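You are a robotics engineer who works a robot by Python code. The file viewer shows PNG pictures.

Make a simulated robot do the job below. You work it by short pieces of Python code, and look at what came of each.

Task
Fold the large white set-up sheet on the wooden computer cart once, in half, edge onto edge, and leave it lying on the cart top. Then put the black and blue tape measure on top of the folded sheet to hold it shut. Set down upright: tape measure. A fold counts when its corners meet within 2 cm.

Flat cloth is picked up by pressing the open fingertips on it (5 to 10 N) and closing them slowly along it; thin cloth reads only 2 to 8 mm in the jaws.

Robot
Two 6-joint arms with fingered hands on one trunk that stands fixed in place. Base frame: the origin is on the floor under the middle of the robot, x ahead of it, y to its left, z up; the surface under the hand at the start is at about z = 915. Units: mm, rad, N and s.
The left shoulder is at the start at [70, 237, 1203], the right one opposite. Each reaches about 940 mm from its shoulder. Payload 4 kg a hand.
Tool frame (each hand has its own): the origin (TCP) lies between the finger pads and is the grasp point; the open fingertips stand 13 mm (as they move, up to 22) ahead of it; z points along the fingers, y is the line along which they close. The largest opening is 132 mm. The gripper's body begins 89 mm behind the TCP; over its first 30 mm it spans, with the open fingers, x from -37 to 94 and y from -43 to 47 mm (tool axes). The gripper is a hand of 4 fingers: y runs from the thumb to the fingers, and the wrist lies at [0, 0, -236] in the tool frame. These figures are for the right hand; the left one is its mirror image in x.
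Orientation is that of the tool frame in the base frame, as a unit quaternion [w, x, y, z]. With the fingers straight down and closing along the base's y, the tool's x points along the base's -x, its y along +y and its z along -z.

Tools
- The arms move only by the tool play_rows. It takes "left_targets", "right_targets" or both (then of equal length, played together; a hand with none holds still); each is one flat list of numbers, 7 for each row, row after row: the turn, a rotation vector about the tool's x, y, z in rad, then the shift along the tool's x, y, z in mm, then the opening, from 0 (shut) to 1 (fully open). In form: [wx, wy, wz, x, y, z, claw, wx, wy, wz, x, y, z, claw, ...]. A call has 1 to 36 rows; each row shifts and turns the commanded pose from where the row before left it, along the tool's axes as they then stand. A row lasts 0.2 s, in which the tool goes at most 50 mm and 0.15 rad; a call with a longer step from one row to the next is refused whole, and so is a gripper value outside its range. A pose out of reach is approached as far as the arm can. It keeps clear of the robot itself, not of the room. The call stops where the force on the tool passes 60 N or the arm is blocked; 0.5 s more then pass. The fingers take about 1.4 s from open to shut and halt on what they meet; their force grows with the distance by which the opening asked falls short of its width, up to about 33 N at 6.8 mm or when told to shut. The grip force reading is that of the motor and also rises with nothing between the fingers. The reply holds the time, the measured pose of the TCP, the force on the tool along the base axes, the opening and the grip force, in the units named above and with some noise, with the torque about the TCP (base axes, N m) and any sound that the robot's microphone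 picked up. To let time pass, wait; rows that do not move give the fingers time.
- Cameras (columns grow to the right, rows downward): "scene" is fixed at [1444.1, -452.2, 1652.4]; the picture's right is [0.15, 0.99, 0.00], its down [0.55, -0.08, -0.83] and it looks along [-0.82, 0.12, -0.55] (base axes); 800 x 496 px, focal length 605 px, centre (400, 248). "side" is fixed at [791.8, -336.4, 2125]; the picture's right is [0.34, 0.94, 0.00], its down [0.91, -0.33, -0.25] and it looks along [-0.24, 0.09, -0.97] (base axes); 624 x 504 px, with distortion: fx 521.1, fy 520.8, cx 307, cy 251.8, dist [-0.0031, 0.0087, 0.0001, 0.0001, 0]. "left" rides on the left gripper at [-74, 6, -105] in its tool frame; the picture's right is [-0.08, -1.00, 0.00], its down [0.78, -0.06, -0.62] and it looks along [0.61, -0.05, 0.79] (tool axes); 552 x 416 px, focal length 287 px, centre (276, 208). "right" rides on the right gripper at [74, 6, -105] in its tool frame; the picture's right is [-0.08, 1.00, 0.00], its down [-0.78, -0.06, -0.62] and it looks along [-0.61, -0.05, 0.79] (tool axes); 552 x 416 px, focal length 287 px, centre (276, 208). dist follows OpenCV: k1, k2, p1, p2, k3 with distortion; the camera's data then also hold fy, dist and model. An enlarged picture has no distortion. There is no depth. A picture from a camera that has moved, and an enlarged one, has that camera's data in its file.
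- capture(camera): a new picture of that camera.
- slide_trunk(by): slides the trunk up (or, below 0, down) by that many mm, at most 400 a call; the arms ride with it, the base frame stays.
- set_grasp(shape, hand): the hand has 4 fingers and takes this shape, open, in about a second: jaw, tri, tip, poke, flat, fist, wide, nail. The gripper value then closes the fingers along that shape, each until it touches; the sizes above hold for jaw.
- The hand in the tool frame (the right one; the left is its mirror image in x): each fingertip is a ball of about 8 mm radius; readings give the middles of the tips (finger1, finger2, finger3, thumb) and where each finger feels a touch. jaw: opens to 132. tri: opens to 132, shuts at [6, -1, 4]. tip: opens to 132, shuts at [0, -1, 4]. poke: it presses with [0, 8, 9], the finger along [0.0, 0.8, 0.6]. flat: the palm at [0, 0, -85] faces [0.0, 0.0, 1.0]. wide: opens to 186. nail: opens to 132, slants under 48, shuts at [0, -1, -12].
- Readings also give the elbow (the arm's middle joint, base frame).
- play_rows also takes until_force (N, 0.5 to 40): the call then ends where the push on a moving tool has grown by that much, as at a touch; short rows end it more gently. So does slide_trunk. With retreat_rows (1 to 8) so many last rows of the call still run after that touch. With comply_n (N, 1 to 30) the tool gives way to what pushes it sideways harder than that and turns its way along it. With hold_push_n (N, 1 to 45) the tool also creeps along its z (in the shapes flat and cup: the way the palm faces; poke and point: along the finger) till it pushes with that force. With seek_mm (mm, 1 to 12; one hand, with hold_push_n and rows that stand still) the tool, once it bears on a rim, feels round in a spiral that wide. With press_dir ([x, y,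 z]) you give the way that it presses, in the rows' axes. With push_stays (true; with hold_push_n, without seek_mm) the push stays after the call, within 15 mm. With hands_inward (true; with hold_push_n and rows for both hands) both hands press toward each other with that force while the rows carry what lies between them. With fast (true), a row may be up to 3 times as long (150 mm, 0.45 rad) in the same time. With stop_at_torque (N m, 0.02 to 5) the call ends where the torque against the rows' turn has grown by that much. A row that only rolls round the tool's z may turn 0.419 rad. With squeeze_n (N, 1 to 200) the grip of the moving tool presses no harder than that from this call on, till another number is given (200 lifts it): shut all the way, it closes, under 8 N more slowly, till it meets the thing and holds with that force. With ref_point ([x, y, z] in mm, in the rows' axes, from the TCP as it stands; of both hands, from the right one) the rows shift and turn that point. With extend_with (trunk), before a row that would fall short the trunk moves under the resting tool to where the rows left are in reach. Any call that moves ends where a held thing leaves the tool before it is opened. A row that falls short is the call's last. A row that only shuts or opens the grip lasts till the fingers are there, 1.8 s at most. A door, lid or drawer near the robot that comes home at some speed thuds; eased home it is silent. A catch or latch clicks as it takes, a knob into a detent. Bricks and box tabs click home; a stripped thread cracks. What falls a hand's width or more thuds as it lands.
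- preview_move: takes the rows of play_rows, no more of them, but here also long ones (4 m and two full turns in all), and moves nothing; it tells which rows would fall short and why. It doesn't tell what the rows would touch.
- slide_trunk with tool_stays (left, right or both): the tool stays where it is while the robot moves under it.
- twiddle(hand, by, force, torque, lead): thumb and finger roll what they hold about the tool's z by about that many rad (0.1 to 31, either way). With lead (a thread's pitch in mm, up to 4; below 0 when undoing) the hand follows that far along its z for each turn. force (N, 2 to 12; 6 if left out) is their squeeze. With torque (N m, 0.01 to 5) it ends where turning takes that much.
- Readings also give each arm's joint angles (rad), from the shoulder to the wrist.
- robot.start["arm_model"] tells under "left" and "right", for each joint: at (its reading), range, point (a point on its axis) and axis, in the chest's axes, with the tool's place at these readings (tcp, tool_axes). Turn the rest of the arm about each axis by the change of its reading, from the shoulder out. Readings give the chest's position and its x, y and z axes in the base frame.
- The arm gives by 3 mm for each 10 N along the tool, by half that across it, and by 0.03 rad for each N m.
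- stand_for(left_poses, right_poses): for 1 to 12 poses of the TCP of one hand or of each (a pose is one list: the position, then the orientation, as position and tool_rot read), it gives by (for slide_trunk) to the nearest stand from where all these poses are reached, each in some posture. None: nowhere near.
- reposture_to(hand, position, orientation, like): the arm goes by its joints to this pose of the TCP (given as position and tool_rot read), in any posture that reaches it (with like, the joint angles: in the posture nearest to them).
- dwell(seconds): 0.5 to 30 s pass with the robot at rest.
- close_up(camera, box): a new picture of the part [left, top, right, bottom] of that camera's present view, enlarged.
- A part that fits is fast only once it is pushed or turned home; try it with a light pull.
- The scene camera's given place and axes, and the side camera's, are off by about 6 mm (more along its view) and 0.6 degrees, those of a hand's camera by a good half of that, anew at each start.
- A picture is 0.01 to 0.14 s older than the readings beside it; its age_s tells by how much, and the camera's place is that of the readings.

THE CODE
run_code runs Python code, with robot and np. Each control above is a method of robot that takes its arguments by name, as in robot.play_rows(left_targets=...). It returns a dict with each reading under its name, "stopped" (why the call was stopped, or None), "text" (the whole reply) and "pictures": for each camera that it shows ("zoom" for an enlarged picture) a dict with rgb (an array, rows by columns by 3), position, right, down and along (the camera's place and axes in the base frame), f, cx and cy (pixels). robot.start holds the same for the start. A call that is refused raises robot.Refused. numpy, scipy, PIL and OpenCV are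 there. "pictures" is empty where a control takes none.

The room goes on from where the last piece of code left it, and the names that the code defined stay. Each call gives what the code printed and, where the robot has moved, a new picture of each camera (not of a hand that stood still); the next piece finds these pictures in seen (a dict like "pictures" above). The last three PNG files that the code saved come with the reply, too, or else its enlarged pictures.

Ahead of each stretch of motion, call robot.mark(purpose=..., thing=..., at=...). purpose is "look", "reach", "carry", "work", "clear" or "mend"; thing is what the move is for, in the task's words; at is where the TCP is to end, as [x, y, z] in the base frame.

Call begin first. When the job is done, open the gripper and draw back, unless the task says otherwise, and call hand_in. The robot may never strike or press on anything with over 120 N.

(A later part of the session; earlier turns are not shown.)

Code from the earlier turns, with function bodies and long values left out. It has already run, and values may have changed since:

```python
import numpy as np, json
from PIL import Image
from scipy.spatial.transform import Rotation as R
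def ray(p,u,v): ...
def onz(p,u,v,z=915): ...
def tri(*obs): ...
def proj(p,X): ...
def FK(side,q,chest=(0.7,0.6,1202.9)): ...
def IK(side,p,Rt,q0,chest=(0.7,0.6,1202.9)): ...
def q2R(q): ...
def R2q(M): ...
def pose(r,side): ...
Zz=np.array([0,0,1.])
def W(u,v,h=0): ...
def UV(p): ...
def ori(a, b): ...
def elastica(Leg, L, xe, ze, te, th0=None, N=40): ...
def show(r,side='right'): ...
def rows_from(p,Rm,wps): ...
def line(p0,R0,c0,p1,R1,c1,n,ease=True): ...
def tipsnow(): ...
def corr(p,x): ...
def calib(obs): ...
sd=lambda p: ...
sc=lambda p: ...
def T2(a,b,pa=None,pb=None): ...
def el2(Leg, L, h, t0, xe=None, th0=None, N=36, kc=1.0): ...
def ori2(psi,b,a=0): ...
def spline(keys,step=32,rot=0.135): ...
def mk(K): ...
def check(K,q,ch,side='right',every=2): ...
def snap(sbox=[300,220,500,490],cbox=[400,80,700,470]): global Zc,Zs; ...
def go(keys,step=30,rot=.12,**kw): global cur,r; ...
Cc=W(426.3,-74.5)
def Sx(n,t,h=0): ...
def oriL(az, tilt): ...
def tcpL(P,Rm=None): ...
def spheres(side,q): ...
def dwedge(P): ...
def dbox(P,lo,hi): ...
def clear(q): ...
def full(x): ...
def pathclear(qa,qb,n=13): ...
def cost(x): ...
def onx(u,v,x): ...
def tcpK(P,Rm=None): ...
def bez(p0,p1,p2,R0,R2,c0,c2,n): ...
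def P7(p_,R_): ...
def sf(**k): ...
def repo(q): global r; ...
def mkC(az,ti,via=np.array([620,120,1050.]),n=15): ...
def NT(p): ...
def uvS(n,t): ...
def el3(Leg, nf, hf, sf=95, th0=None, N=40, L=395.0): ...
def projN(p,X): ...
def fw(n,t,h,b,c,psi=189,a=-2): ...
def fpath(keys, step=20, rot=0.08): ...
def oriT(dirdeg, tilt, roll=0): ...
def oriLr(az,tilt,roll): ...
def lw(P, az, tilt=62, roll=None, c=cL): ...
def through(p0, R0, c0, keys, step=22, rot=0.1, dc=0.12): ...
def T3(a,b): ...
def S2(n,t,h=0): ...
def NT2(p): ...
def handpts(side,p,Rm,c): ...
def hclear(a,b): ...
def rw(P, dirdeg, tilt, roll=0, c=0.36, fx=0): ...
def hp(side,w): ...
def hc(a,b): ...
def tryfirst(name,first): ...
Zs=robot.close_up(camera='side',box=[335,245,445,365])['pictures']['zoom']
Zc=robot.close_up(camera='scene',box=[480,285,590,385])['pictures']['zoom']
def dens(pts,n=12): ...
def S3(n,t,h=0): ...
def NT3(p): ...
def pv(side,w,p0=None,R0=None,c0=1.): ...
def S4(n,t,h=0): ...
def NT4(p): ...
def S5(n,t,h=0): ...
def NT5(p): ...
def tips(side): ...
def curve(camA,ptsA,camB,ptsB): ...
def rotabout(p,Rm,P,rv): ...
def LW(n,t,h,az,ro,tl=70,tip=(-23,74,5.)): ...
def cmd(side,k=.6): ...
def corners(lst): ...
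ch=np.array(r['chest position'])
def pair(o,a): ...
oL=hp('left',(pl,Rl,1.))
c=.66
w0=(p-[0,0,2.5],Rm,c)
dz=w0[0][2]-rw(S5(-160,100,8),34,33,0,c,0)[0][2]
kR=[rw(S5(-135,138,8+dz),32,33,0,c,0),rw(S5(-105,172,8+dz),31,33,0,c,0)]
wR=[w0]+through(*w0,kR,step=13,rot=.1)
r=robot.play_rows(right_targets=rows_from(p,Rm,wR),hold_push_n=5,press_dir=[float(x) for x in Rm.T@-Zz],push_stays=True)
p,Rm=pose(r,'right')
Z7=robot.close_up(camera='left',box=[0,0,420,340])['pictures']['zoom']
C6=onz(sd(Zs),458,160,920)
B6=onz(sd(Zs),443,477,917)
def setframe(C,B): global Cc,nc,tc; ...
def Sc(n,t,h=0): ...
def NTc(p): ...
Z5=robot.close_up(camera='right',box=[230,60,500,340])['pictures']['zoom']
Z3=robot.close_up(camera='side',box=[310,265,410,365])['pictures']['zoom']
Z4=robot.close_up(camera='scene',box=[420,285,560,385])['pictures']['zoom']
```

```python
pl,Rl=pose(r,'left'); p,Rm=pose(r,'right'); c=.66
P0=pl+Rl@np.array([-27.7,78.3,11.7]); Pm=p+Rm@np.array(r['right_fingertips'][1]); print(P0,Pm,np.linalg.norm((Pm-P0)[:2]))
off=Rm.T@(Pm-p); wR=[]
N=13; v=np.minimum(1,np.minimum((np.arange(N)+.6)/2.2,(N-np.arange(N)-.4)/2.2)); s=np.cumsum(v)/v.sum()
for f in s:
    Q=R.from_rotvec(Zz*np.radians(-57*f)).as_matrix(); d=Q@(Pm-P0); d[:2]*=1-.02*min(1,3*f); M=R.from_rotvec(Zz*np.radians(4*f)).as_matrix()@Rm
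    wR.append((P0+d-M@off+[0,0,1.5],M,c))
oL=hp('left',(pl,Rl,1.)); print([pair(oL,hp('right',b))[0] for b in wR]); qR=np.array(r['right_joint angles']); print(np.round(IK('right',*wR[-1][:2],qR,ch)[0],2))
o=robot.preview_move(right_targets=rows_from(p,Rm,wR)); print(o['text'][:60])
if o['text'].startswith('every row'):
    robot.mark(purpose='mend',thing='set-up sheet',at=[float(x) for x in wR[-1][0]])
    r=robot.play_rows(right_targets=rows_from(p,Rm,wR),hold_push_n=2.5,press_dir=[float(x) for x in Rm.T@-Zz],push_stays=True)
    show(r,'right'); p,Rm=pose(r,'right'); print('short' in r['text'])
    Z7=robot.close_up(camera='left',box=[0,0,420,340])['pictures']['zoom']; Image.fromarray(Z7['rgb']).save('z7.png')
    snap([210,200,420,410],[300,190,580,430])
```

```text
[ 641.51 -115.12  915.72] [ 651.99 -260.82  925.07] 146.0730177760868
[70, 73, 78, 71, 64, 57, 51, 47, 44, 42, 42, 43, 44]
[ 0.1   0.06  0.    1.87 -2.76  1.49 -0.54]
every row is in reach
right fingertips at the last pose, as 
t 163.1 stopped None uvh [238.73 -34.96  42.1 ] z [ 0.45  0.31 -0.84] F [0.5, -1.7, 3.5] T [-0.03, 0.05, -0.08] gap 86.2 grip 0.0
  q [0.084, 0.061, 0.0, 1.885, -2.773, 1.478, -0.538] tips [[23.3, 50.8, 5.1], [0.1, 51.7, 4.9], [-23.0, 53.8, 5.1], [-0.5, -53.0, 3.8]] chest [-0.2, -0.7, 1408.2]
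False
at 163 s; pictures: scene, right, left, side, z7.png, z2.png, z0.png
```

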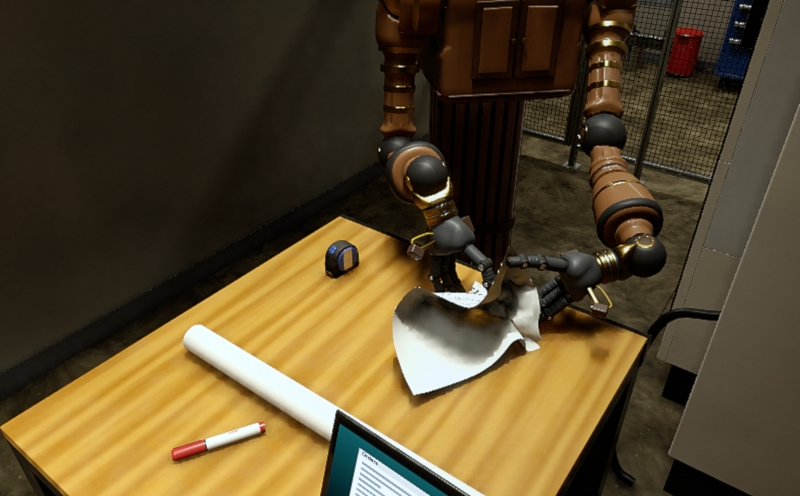

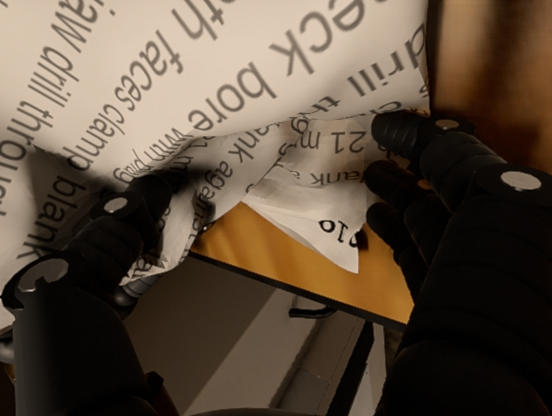

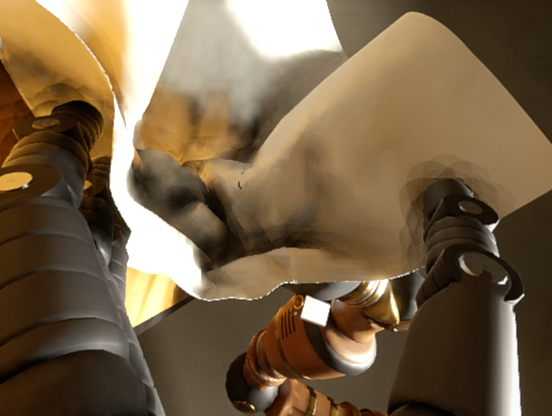

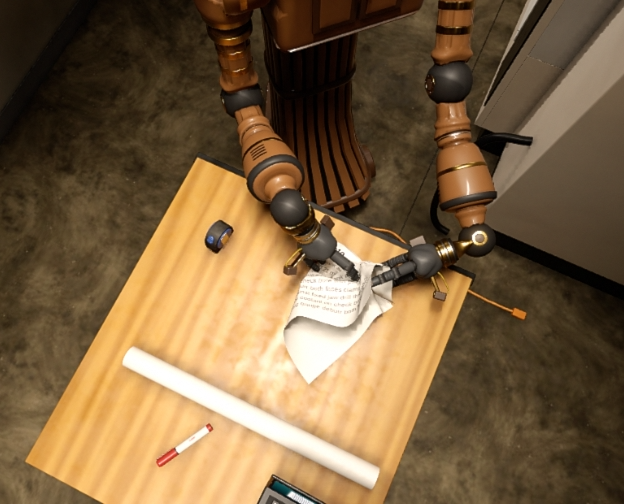

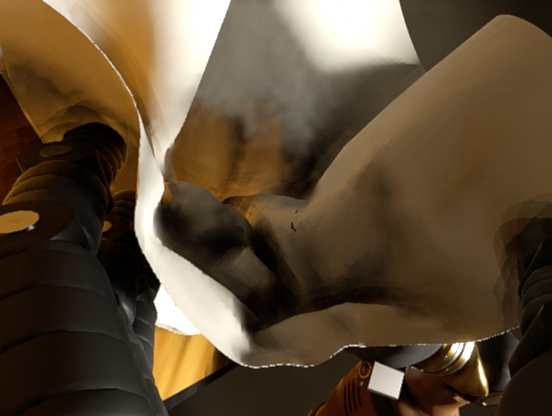

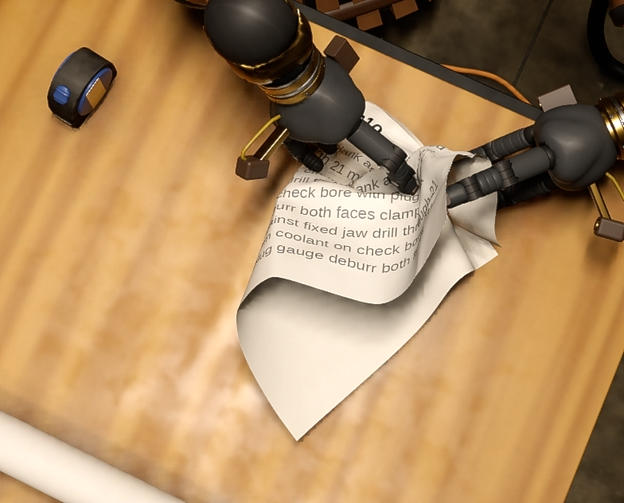

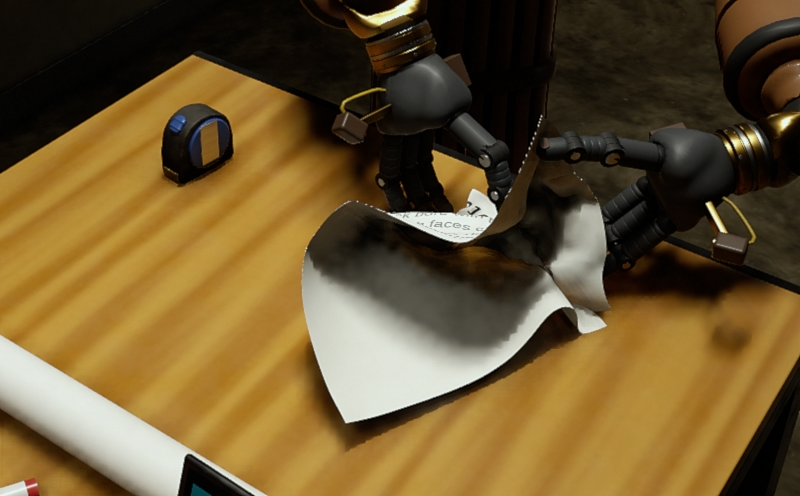

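```python
p,Rm=cmd('right'); c=.66
wR=through(p,Rm,c,[(p+[-3,-3,16],Rm,c),(p+[-30,-22,42],Rm,c)],step=12)
robot.mark(purpose='mend',thing='set-up sheet',at=[float(x) for x in wR[-1][0]])
r=robot.play_rows(right_targets=rows_from(p,Rm,wR)); p,Rm=pose(r,'right'); print(r['right_wrist_force'],'short' in r['text'])
Z7=robot.close_up(camera='left',box=[0,0,552,416])['pictures']['zoom']; Image.fromarray(Z7['rgb']).save('z7.png')
snap([210,200,420,410],[300,190,580,430])
```

```text
[-0.3, -0.2, -0.7] False
at 165 s; pictures: scene, right, side, z7.png, z2.png, z0.png
```

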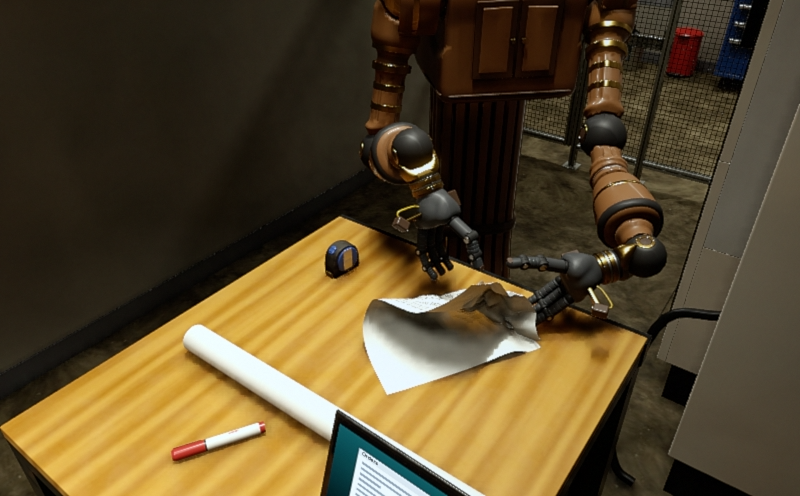

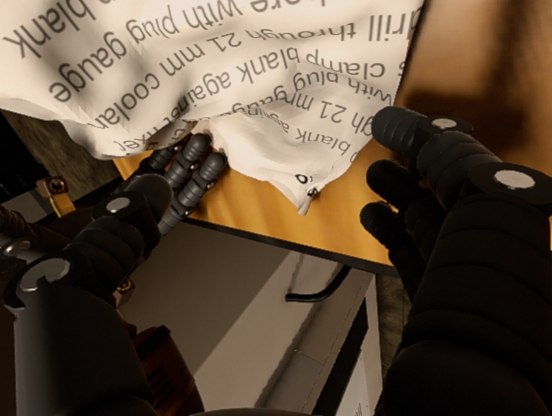

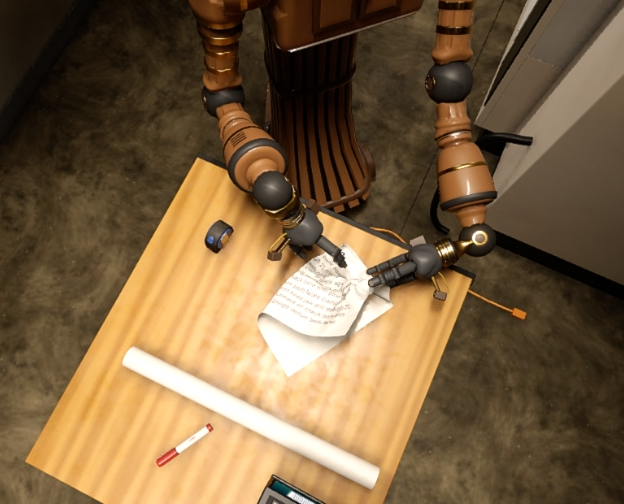

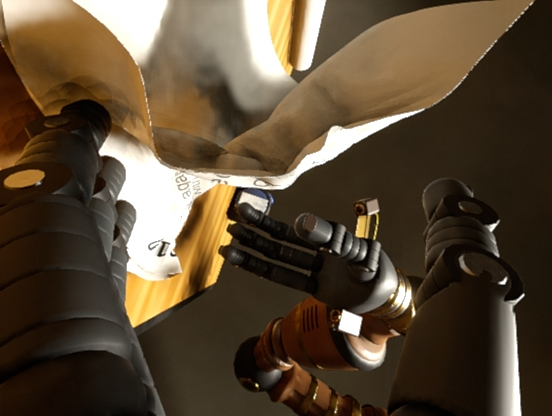

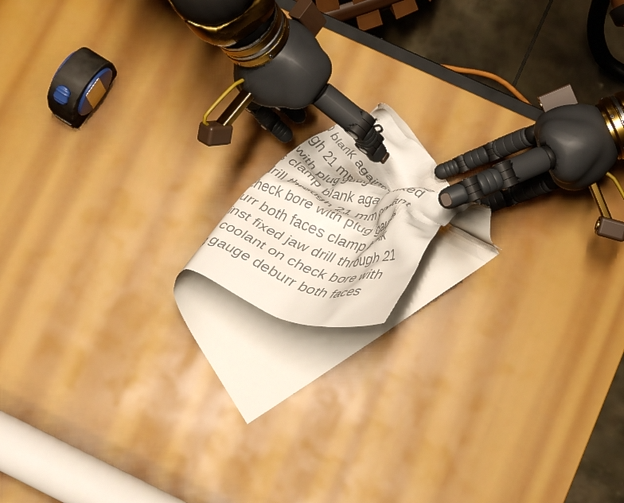

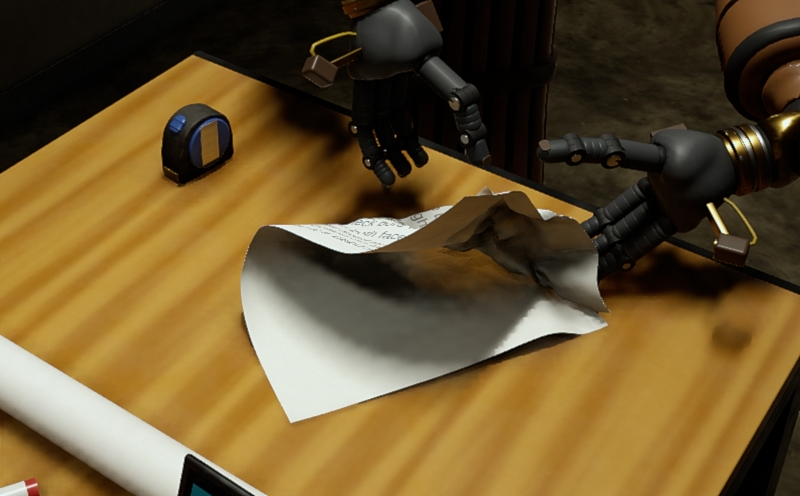

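```python
pl,Rl=cmd('left'); f=pose(r,'left')[0]
M=lw(np.zeros(3),96,74,4,1.)[1]; tip0=f+Rl@np.array([-23,74,5.])
kL=[(pl+[0,4,14],Rl,1.),(pl+[-2,30,24],Rl,1.),(tip0+[4,62,42]-M@np.array([-23,74,5.]),M,1.)]
wL=through(pl,Rl,1.,kL,step=15,rot=.08)
qL=np.array(r['left_joint angles']); q=IK('left',*wL[-1][:2],qL,ch)[0]; print(np.round(q,2),np.round(clear(q)))
o=robot.preview_move(left_targets=rows_from(pl,Rl,wL)); print(o['text'][:60])
if o['text'].startswith('every row'):
    robot.mark(purpose='clear',thing='set-up sheet',at=[float(x) for x in wL[-1][0]])
    r=robot.play_rows(left_targets=rows_from(pl,Rl,wL)); pl,Rl=pose(r,'left'); print(r['left_wrist_force'],'short' in r['text'])
    Z7=robot.close_up(camera='left',box=[40,0,400,340])['pictures']['zoom']; Image.fromarray(Z7['rgb']).save('z7.png')
    snap([240,225,420,405],[335,230,575,420])
```

```text
[ 0.51 -0.14  0.    1.13 -1.99  1.45 -1.39] [264. 120.  23.]
every row is in reach
left fingertips at the last pose, as n
[-0.2, -0.1, -0.4] False
at 168 s; pictures: scene, left, side, z7.png, z2.png, z0.png
```

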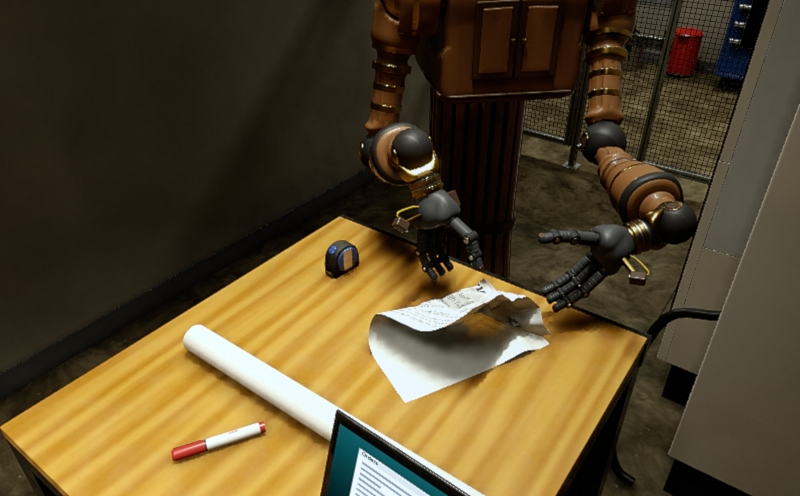

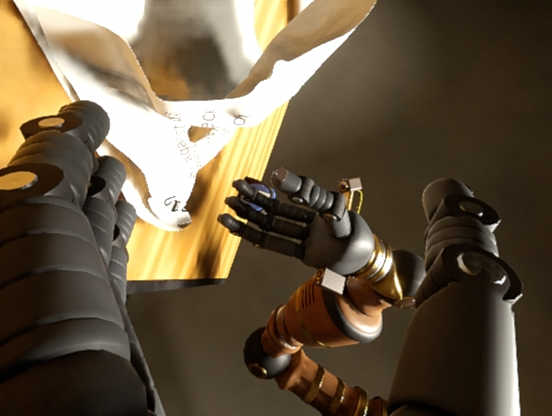

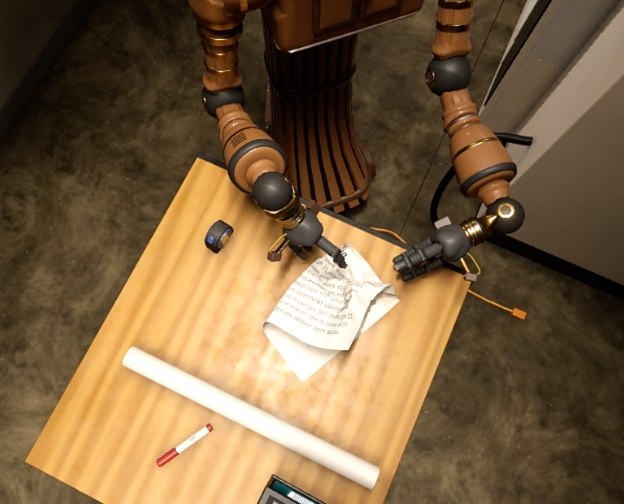

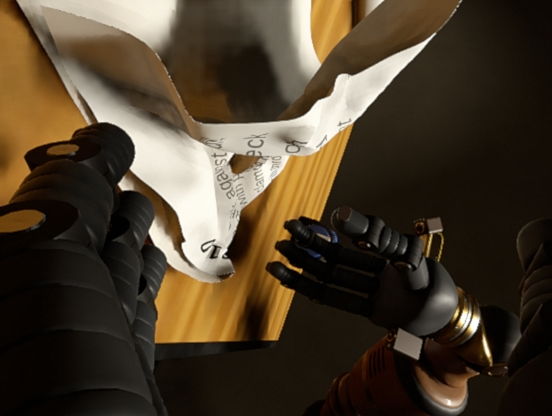

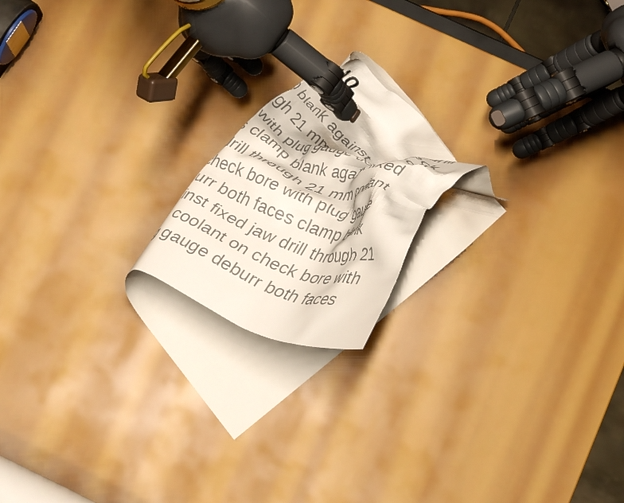

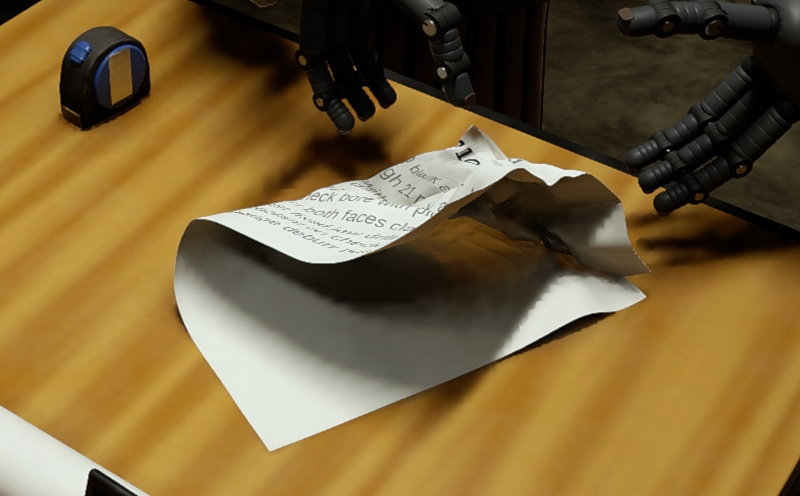

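```python
C7=T3((506,208),(646,297))[0]; B7=T3((234,440),(270,451))[0]; print(C7,B7,np.linalg.norm(C7-B7)); setframe(C7,B7)
K=corners([('D',(495,196),(651,270)),('loopB',(126,280),(178,262)),('knot',(357,52),(473,124))])
e0=[(651,270),(632,245),(622,203),(590,174),(565,177),(548,185),(520,168),(500,180),(440,212),(400,238),(360,258),(320,263),(280,250),(240,230),(192,219)]
print('front'); E1=curve(sd(Zs),[(490,167),(462,178),(440,200),(427,209),(405,262),(382,312),(364,349)],sc(Zc),e0)
print('A side'); E2=curve(sd(Zs),[(320,346),(280,338),(240,322),(190,293),(140,271)],sc(Zc),e0[7:])
print(tips('left'),tips('right'))
Z5=robot.close_up(camera='right',box=[0,0,552,416])['pictures']['zoom']; Image.fromarray(Z5['rgb']).save('z5.png')
Z3=robot.close_up(camera='side',box=[300,240,410,350])['pictures']['zoom']; Image.fromarray(Z3['rgb']).save('z3.png')
Z4=robot.close_up(camera='scene',box=[420,270,560,365])['pictures']['zoom']; Image.fromarray(Z4['rgb']).save('z4.png')
```

```text
[674.64 -67.53 913.87] [ 776.21 -346.26  916.38] 296.67070277951746
n dir 20.021989022001964
D [-9.2 -0.8 15.8] 5.8
loopB [-152.3  283.7   31.5] 0.2
knot [-178.6   19.2   38.4] 3.5
front
(490, 167) [-32.8  -4.1  36.3] 0.0
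(462, 178) [-37.9  32.8  92. ] 0.0
(440, 200) [-35.5  59.2  99.6] 0.0
(427, 209) [-36.7  71.6  99.5] 0.0
(405, 262) [-15.5 118.4 139.9] 0.0
(382, 312) [  1.6 156.8 151.9] 0.4
(364, 349) [ 13.3 184.9 160.1] 0.4
A side
(320, 346) [ -9.4 205.1 126.2] 0.1
(280, 338) [-34.  222.3  98.7] 0.0
(240, 322) [-63.8 237.2  83.4] 0.1
(190, 293) [-106.4  252.6   76.7] 0.3
(140, 271) [-145.7  271.6   68. ] 0.2
[array([-25.3, -31.2,  51.9]), array([-48.6, -36.5,  54.6]), array([-71.2, -42.5,  57.5]), array([-47.2,   3.7, 199.4])] [array([-211.3,  112.1,   51.6]), array([-219. ,   89.9,   51.9]), array([-223.9,   68.3,   52.9]), array([-134.1,   67.5,  110.2])]
at 168 s; pictures: z5.png, z3.png, z4.png
```

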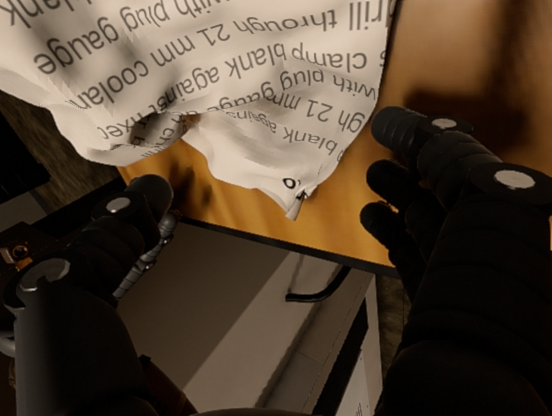

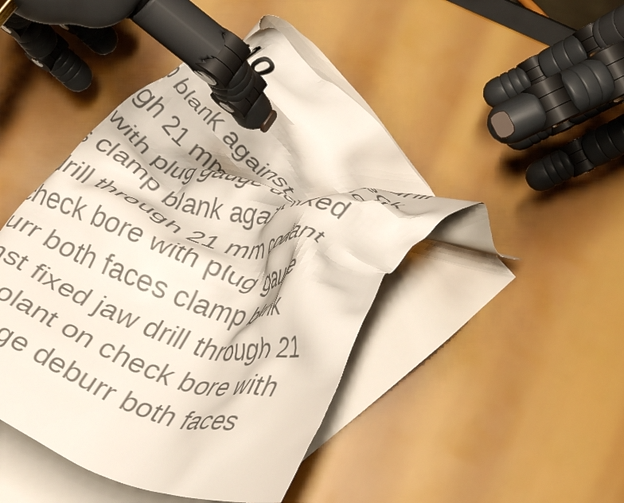

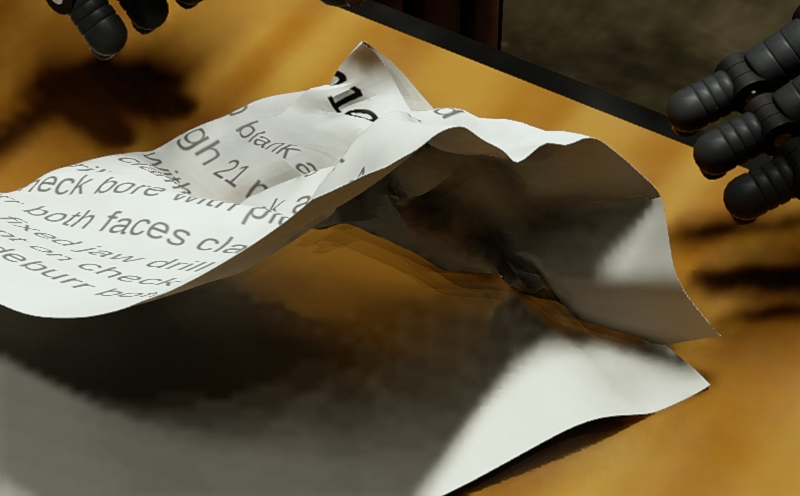

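```python
p,Rm=pose(r,'right'); pl,Rl=pose(r,'left'); c=.66; oL=hp('left',(pl,Rl,1.)); qR=np.array(r['right_joint angles'])
kR=[rw(Sc(-175,130,100),33,33,0,c,0),rw(Sc(-95,165,142),30,33,0,c,0),rw(Sc(-42,172,148),27,34,0,c,0),rw(Sc(-30,178,120),26,34,0,c,0),rw(Sc(-26,196,66),24,34,0,c,0)]
wR=through(p,Rm,c,kR,step=24,rot=.1)
print([pair(oL,hp('right',b))[0] for b in wR]); print([round(IK('right',*w[:2],qR,ch)[0][4],2) for w in wR])
o=robot.preview_move(right_targets=rows_from(p,Rm,wR)); print(o['text'][:100])
if o['text'].startswith('every row'):
    robot.mark(purpose='work',thing='set-up sheet',at=[float(x) for x in wR[-1][0]])
    r=robot.play_rows(right_targets=rows_from(p,Rm,wR)); p,Rm=pose(r,'right'); print(tips('right'),r['right_wrist_force'],'short' in r['text'])
    Z7=robot.close_up(camera='left',box=[20,0,400,340])['pictures']['zoom']; Image.fromarray(Z7['rgb']).save('z7.png')
    snap([240,225,430,415],[335,230,595,440])
```

```text
[102, 97, 94, 94, 97, 103, 113, 125, 128, 123, 119, 110, 108, 112, 115]
[np.float64(-2.65), np.float64(-2.63), np.float64(-2.61), np.float64(-2.61), np.float64(-2.62), np.float64(-2.64), np.float64(-2.65), np.float64(-2.68), np.float64(-2.71), np.float64(-2.75), np.float64(-2.77), np.float64(-2.78), np.float64(-2.78), np.float64(-2.78), np.float64(-2.77)]
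every row is in reach
right fingertips at the last pose, as now bent (base frame): [[727.0, -280.0, 
[array([-21.9, 219.3,  65.1]), array([-25.6, 196. ,  65.1]), array([-26.5, 173.9,  66. ]), array([ 60.2, 188.8, 125.9])] [0.7, 0.2, -0.1] False
at 172 s; pictures: scene, right, side, z7.png, z2.png, z0.png
```

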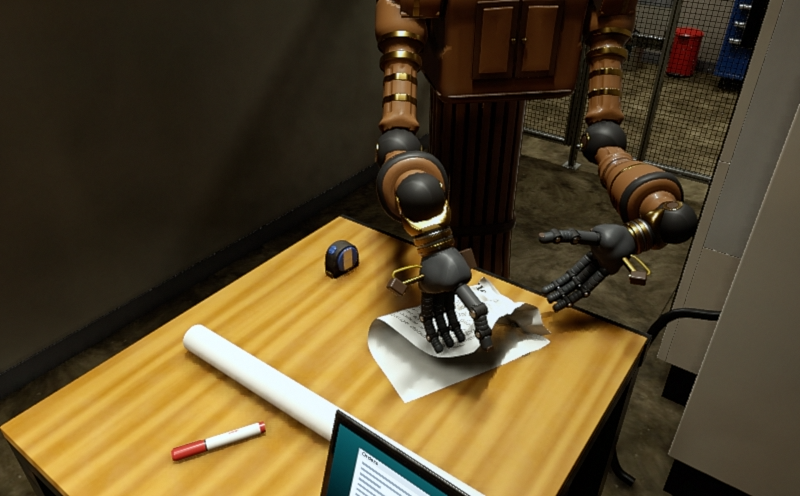

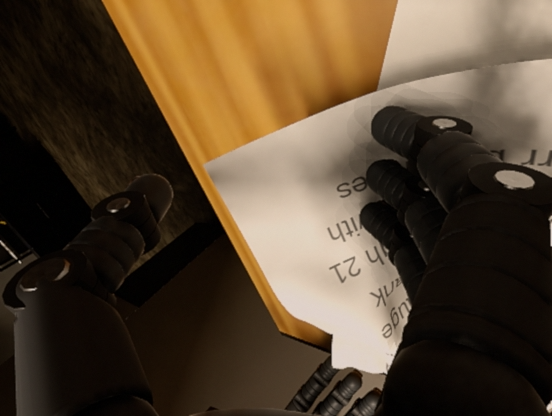

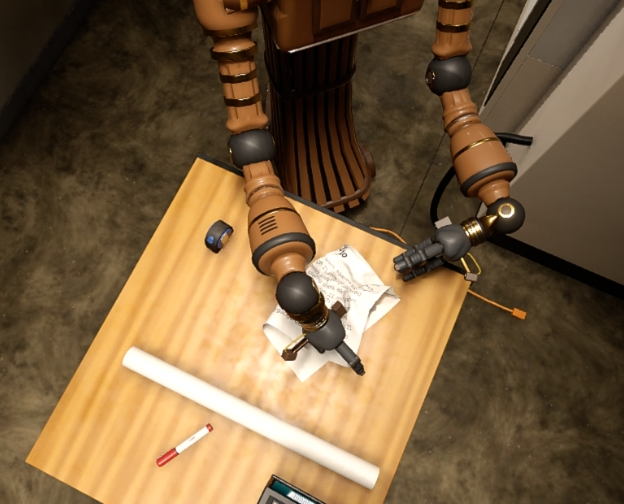

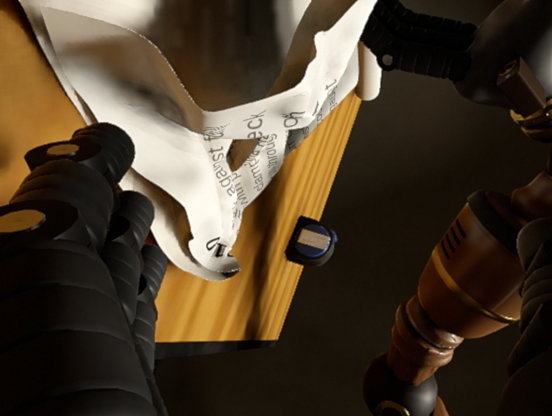

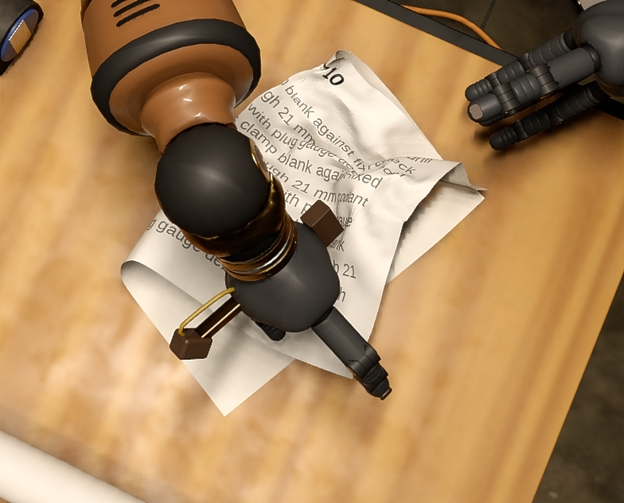

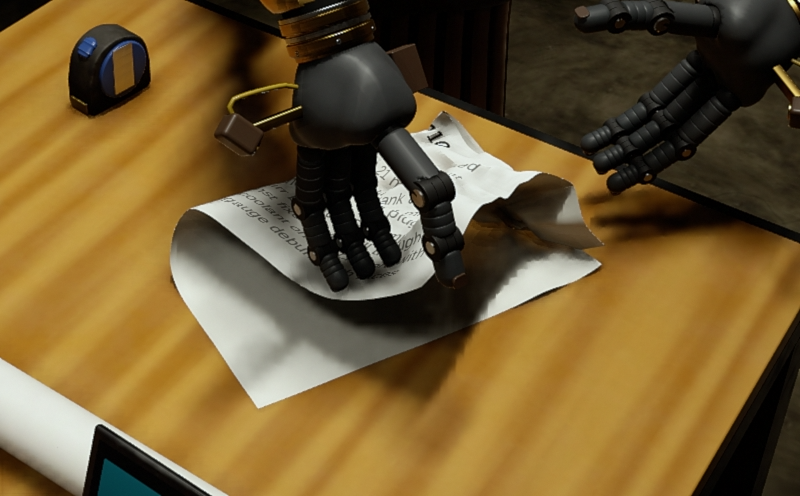

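```python
p,Rm=pose(r,'right'); c=.66
kR=[rw(Sc(-29,203,35),27,34,0,c,0),rw(Sc(-32,208,10),29,34,0,c,0)]
wR=through(p,Rm,c,kR,step=14,rot=.1)
robot.mark(purpose='work',thing='set-up sheet',at=[float(x) for x in wR[-1][0]])
r=robot.play_rows(right_targets=rows_from(p,Rm,wR)); p,Rm=pose(r,'right'); print(tips('right'),r['right_wrist_force'],'short' in r['text'])
Z7=robot.close_up(camera='left',box=[20,0,400,340])['pictures']['zoom']; Image.fromarray(Z7['rgb']).save('z7.png')
snap([240,225,430,415],[335,230,595,440])
```

```text
[array([-29.7, 229.6,   9. ]), array([-35. , 206.6,   9.4]), array([-37.6, 184.6,  10.5]), array([ 50.8, 193.9,  69.2])] [0.3, 0.0, -0.2] False
at 174 s; pictures: scene, right, side, z7.png, z2.png, z0.png
```

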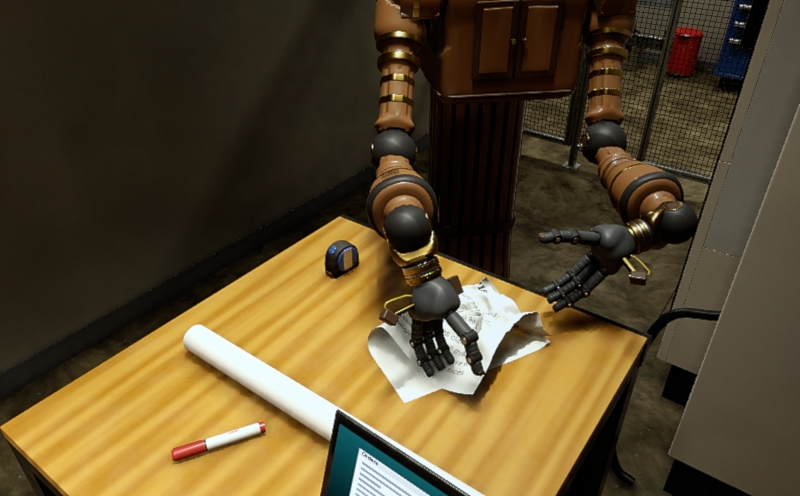

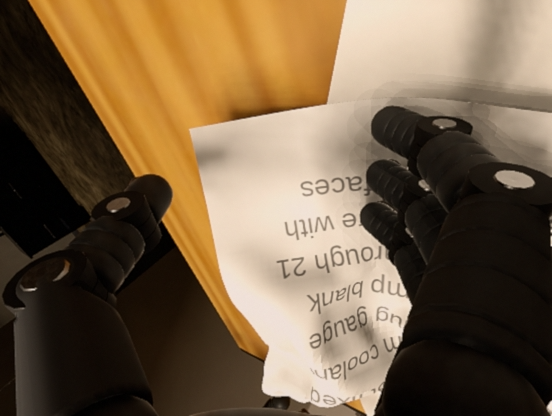

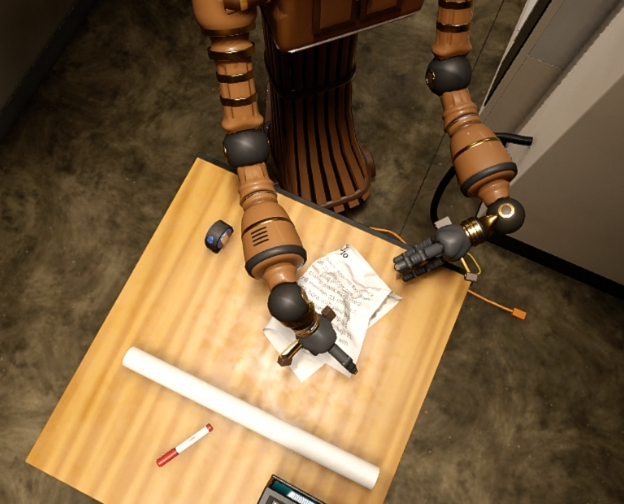

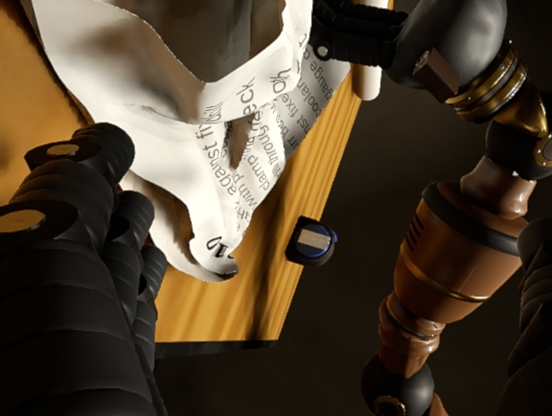

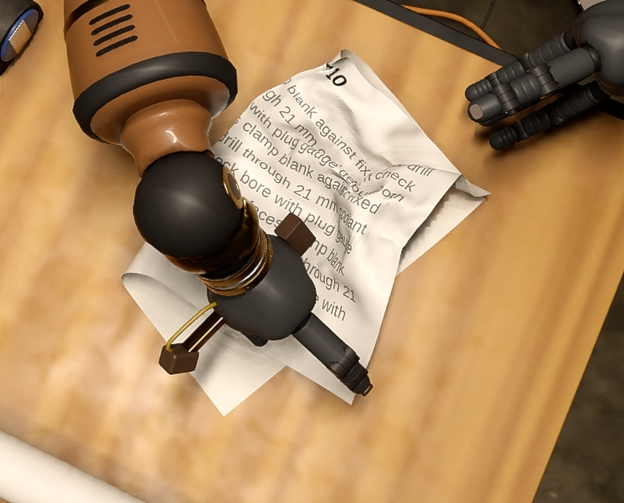

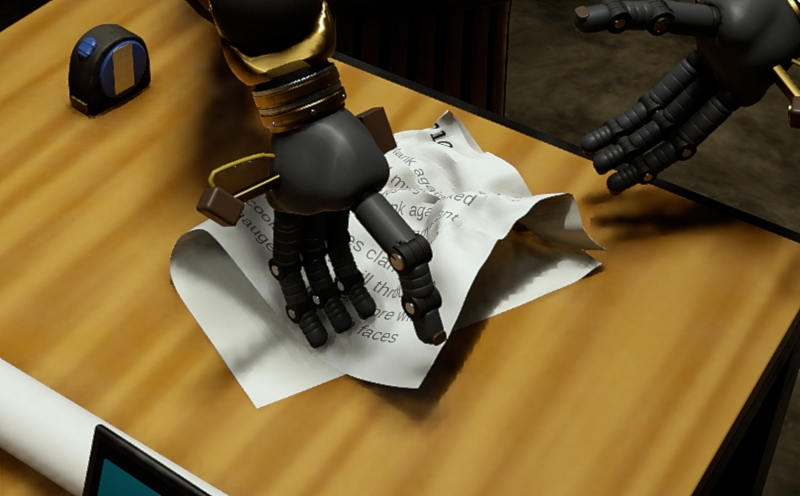

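```python
p,Rm=pose(r,'right'); c=.66; qR=np.array(r['right_joint angles'])
K=corners([('C',(487,196),(601,265)),('D',(491,194),(604,250)),('B',(226,415),(258,408)),('A',(353,404),(418,388))])
Pm=p+Rm@np.array(r['right_fingertips'][1])
p1=p-[0,0,2]
p2,R2=rotabout(p1,Rm,Pm,Zz*np.radians(-8)); p2=p2+np.array([-8,18,0])
print(np.round(IK('right',p2,R2,qR,ch)[0],3))
wR=[(p1,Rm,c)]*2+through(p1,Rm,c,[(p2,R2,c)],step=6,rot=.04)
o=robot.preview_move(right_targets=rows_from(p,Rm,wR)); print(len(wR),o['text'][:100])
if o['text'].startswith('every row'):
    robot.mark(purpose='mend',thing='set-up sheet',at=[float(x) for x in p2])
    r=robot.play_rows(right_targets=rows_from(p,Rm,wR),hold_push_n=5,press_dir=[float(x) for x in Rm.T@-Zz],push_stays=True)
    p,Rm=pose(r,'right'); print(tips('right'),r['right_wrist_force'],'short' in r['text'])
    Z7=robot.close_up(camera='left',box=[20,0,400,340])['pictures']['zoom']; Image.fromarray(Z7['rgb']).save('z7.png')
    snap([240,225,430,415],[335,230,595,440])
```

```text
C [ 1.2 -1.7  2.9] 1.7
D [ 2.2 -1.4 18.8] 2.0
B [ -1.  295.7  -0.1] 0.7
A [ 60.1 208.9  32.4] 1.0
[ 0.55  0.11  0.    1.2  -2.81  1.22 -0.42]
7 every row is in reach
right fingertips at the last pose, as now bent (base frame): [[715.0, -276.0, 
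[array([-35. , 211.1,   9.3]), array([-35.2, 187.8,   9.4]), array([-36.1, 165.6,   9.2]), array([ 50.4, 186.2,  67.9])] [0.4, -1.1, 5.0] False
at 176 s; pictures: scene, right, side, z7.png, z2.png, z0.png
```

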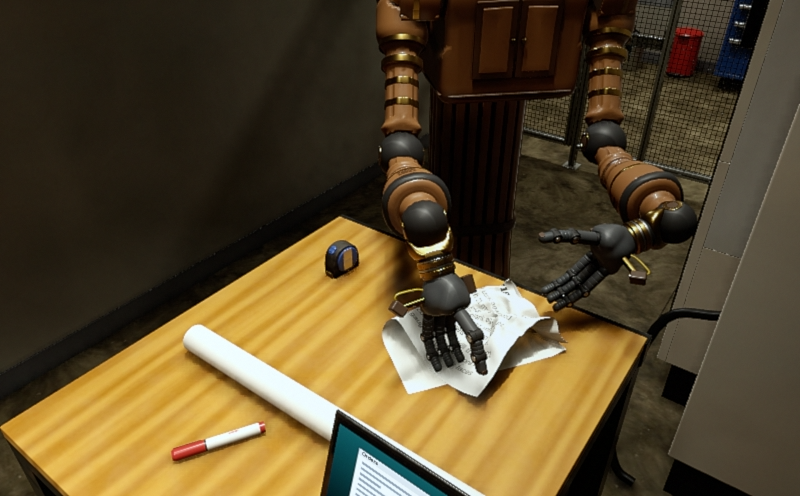

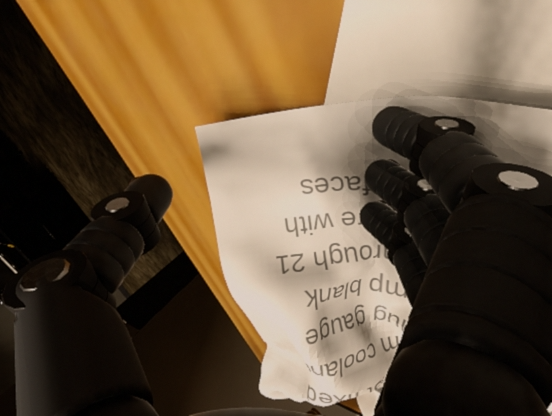

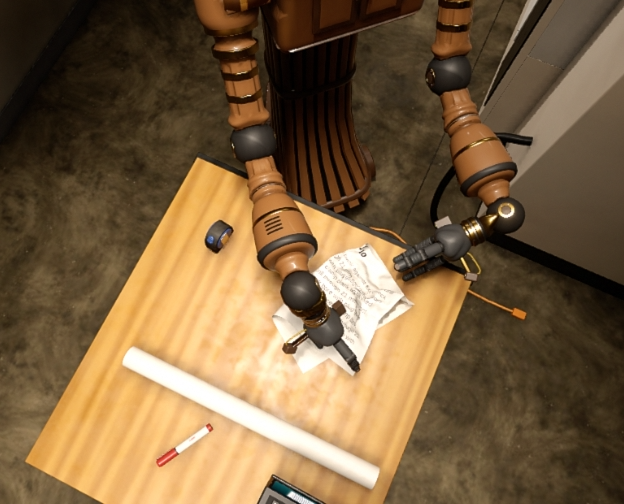

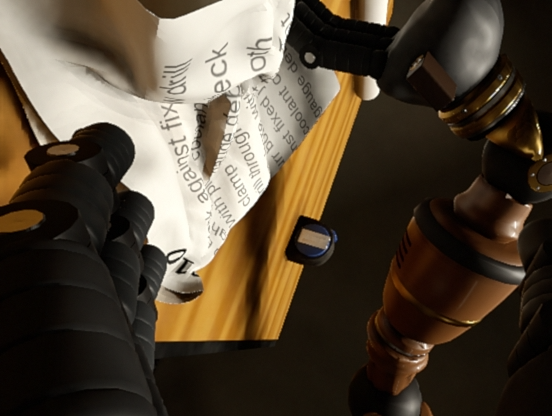

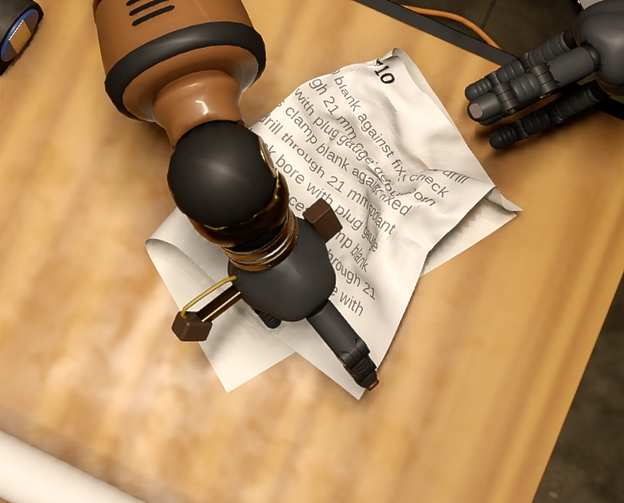

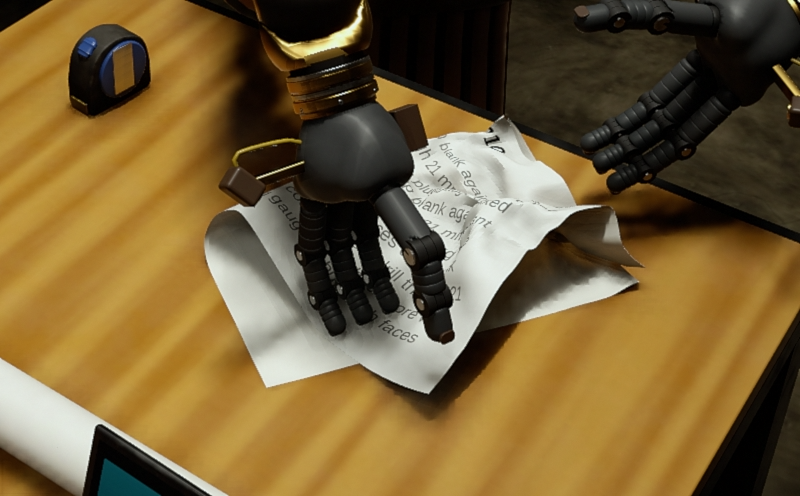

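```python
C8=T3((517,215),(639,283))[0]; B8=T3((228,393),(266,387))[0]; print(C8,B8,np.linalg.norm(C8-B8)); setframe(C8,B8)
K=corners([('D',(522,210),(643,266)),('A',(362,400),(428,394)),('loopB',(146,245),(205,240)),('knot',(398,48),(504,115))])
print(tips('left'),tips('right'))
Z3=robot.close_up(camera='side',box=[345,245,425,325])['pictures']['zoom']; Image.fromarray(Z3['rgb']).save('z3.png')
Z4=robot.close_up(camera='scene',box=[470,275,590,365])['pictures']['zoom']; Image.fromarray(Z4['rgb']).save('z4.png')
Z7=robot.close_up(camera='left',box=[0,0,260,200])['pictures']['zoom']; Image.fromarray(Z7['rgb']).save('z7.png')
```

```text
[700.28 -46.5  919.87] [ 758.37 -337.74  916.44] 297.00286473543986
n dir 11.280259913717883
D [-1.2 -2.  20.2] 1.1
A [ 62.9 204.8  24.8] 1.8
loopB [-143.9  293.5   15.1] 0.1
knot [-177.1   18.9   42.7] 3.2
[array([-57.7, -12.9,  50.7]), array([-81.5, -14.6,  53.4]), array([-104.7,  -17.1,   56.3]), array([-73.8,  24.7, 198.2])] [array([-31.8, 229.6,   9.3]), array([-35.5, 206.6,   9.4]), array([-39.8, 184.8,   9.2]), array([ 48.8, 192. ,  67.9])]
at 176 s; pictures: z3.png, z4.png, z7.png
```

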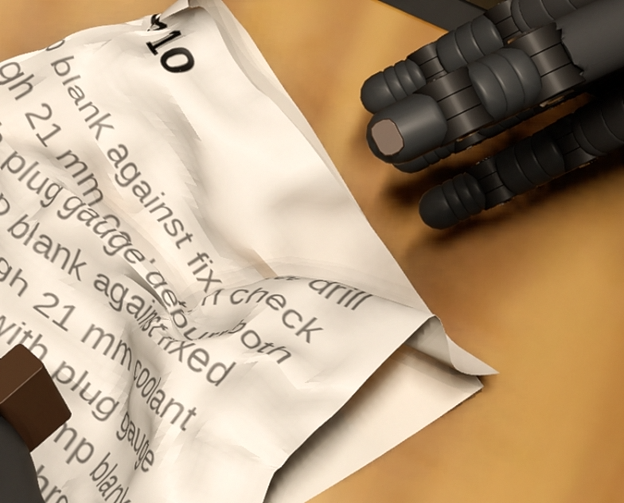

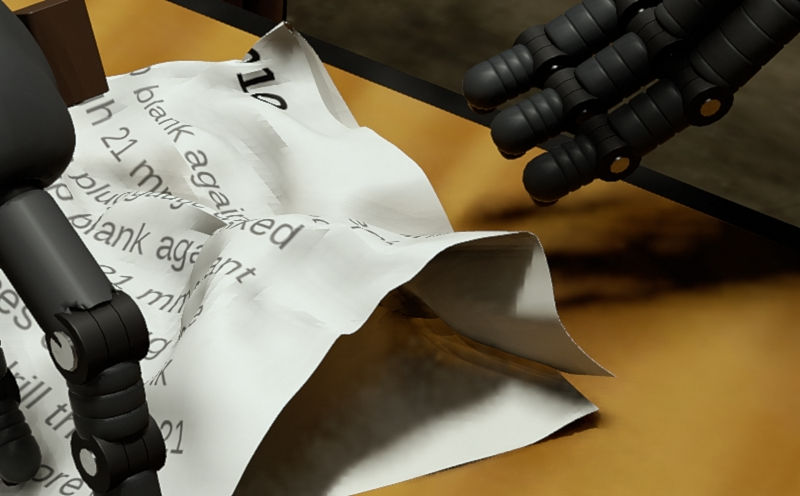

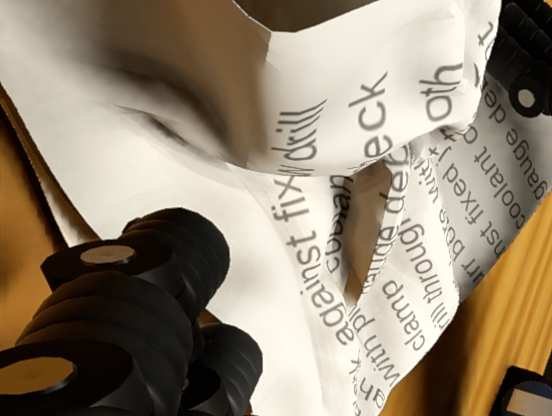

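```python
pl,Rl=pose(r,'left'); qL=np.array(r['left_joint angles']); ch=np.array(r['chest position'])
kL=[LW(-34,-16,40,99,5,75),LW(-25,2,31,101,6,76),LW(-23,11,21,101.3,5,76),LW(-23,12,12,101.3,2,76),LW(-23,12,9,101.3,0,76)]
wL=through(pl,Rl,1.,kL,step=11,rot=.06)
print([np.round(IK('left',w[0],w[1],qL,ch)[0][[0,1,3]],2).tolist() for w in wL[::2]])
o=robot.preview_move(left_targets=rows_from(pl,Rl,wL+[LW(-23,12,-8,101.3,0,76)])); print(len(wL),o['text'][:60])
if o['text'].startswith('every row'):
    robot.mark(purpose='work',thing='set-up sheet',at=[float(x) for x in wL[-1][0]])
    r=robot.play_rows(left_targets=rows_from(pl,Rl,wL)); pl,Rl=pose(r,'left'); print(tips('left'),r['left_wrist_force'],'short' in r['text'])
    if 'short' not in r['text']:
        r=robot.play_rows(left_targets=[0,0,0,0,0,0,1.]*5,hold_push_n=24,press_dir=[float(x) for x in Rl.T@-Zz],push_stays=True)
    show(r,'left'); print(tips('left'),[l for l in r['text'].split('\n') if 'touch' in l])
    Z7=robot.close_up(camera='left',box=[0,0,400,340])['pictures']['zoom']; Image.fromarray(Z7['rgb']).save('z7.png')
    snap([250,230,440,420],[345,235,605,440])
```

```text
[[0.5, -0.13, 1.15], [0.53, -0.12, 1.07], [0.56, -0.13, 0.97], [0.57, -0.15, 0.9], [0.54, -0.15, 0.92]]
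9 every row is in reach
left fingertips at the last pose, as n
[array([-22.6,  11.4,   9.5]), array([-45.6,  11.2,   9.8]), array([-68.7,  11.5,  10.5]), array([-45.4,  45.9, 155.6])] [0.5, 0.7, 2.1] False
t 179.4 stopped None uvh [380.83 -35.45  77.5 ] z [ 0.19 -0.95 -0.25] F [-1.8, 3.5, 24.4] T [0.36, 0.24, -0.04] gap 131.5 grip 0.1
  q [0.565, -0.154, 0.0, 0.867, -1.922, 1.251, -1.632] tips [[-22.7, 68.9, 7.4], [-0.4, 69.1, 6.5], [23.4, 69.2, 7.7], [0.1, -75.4, 3.9]] chest [-4.2, 1.1, 1405.9]
[array([-21.9,  14.9,   9.1]), array([-44.2,  13.9,   9. ]), array([-68. ,  15. ,   8.4]), array([-45.6,  47.3, 149.6])] []
at 179 s; pictures: scene, left, side, z7.png, z2.png, z0.png
```

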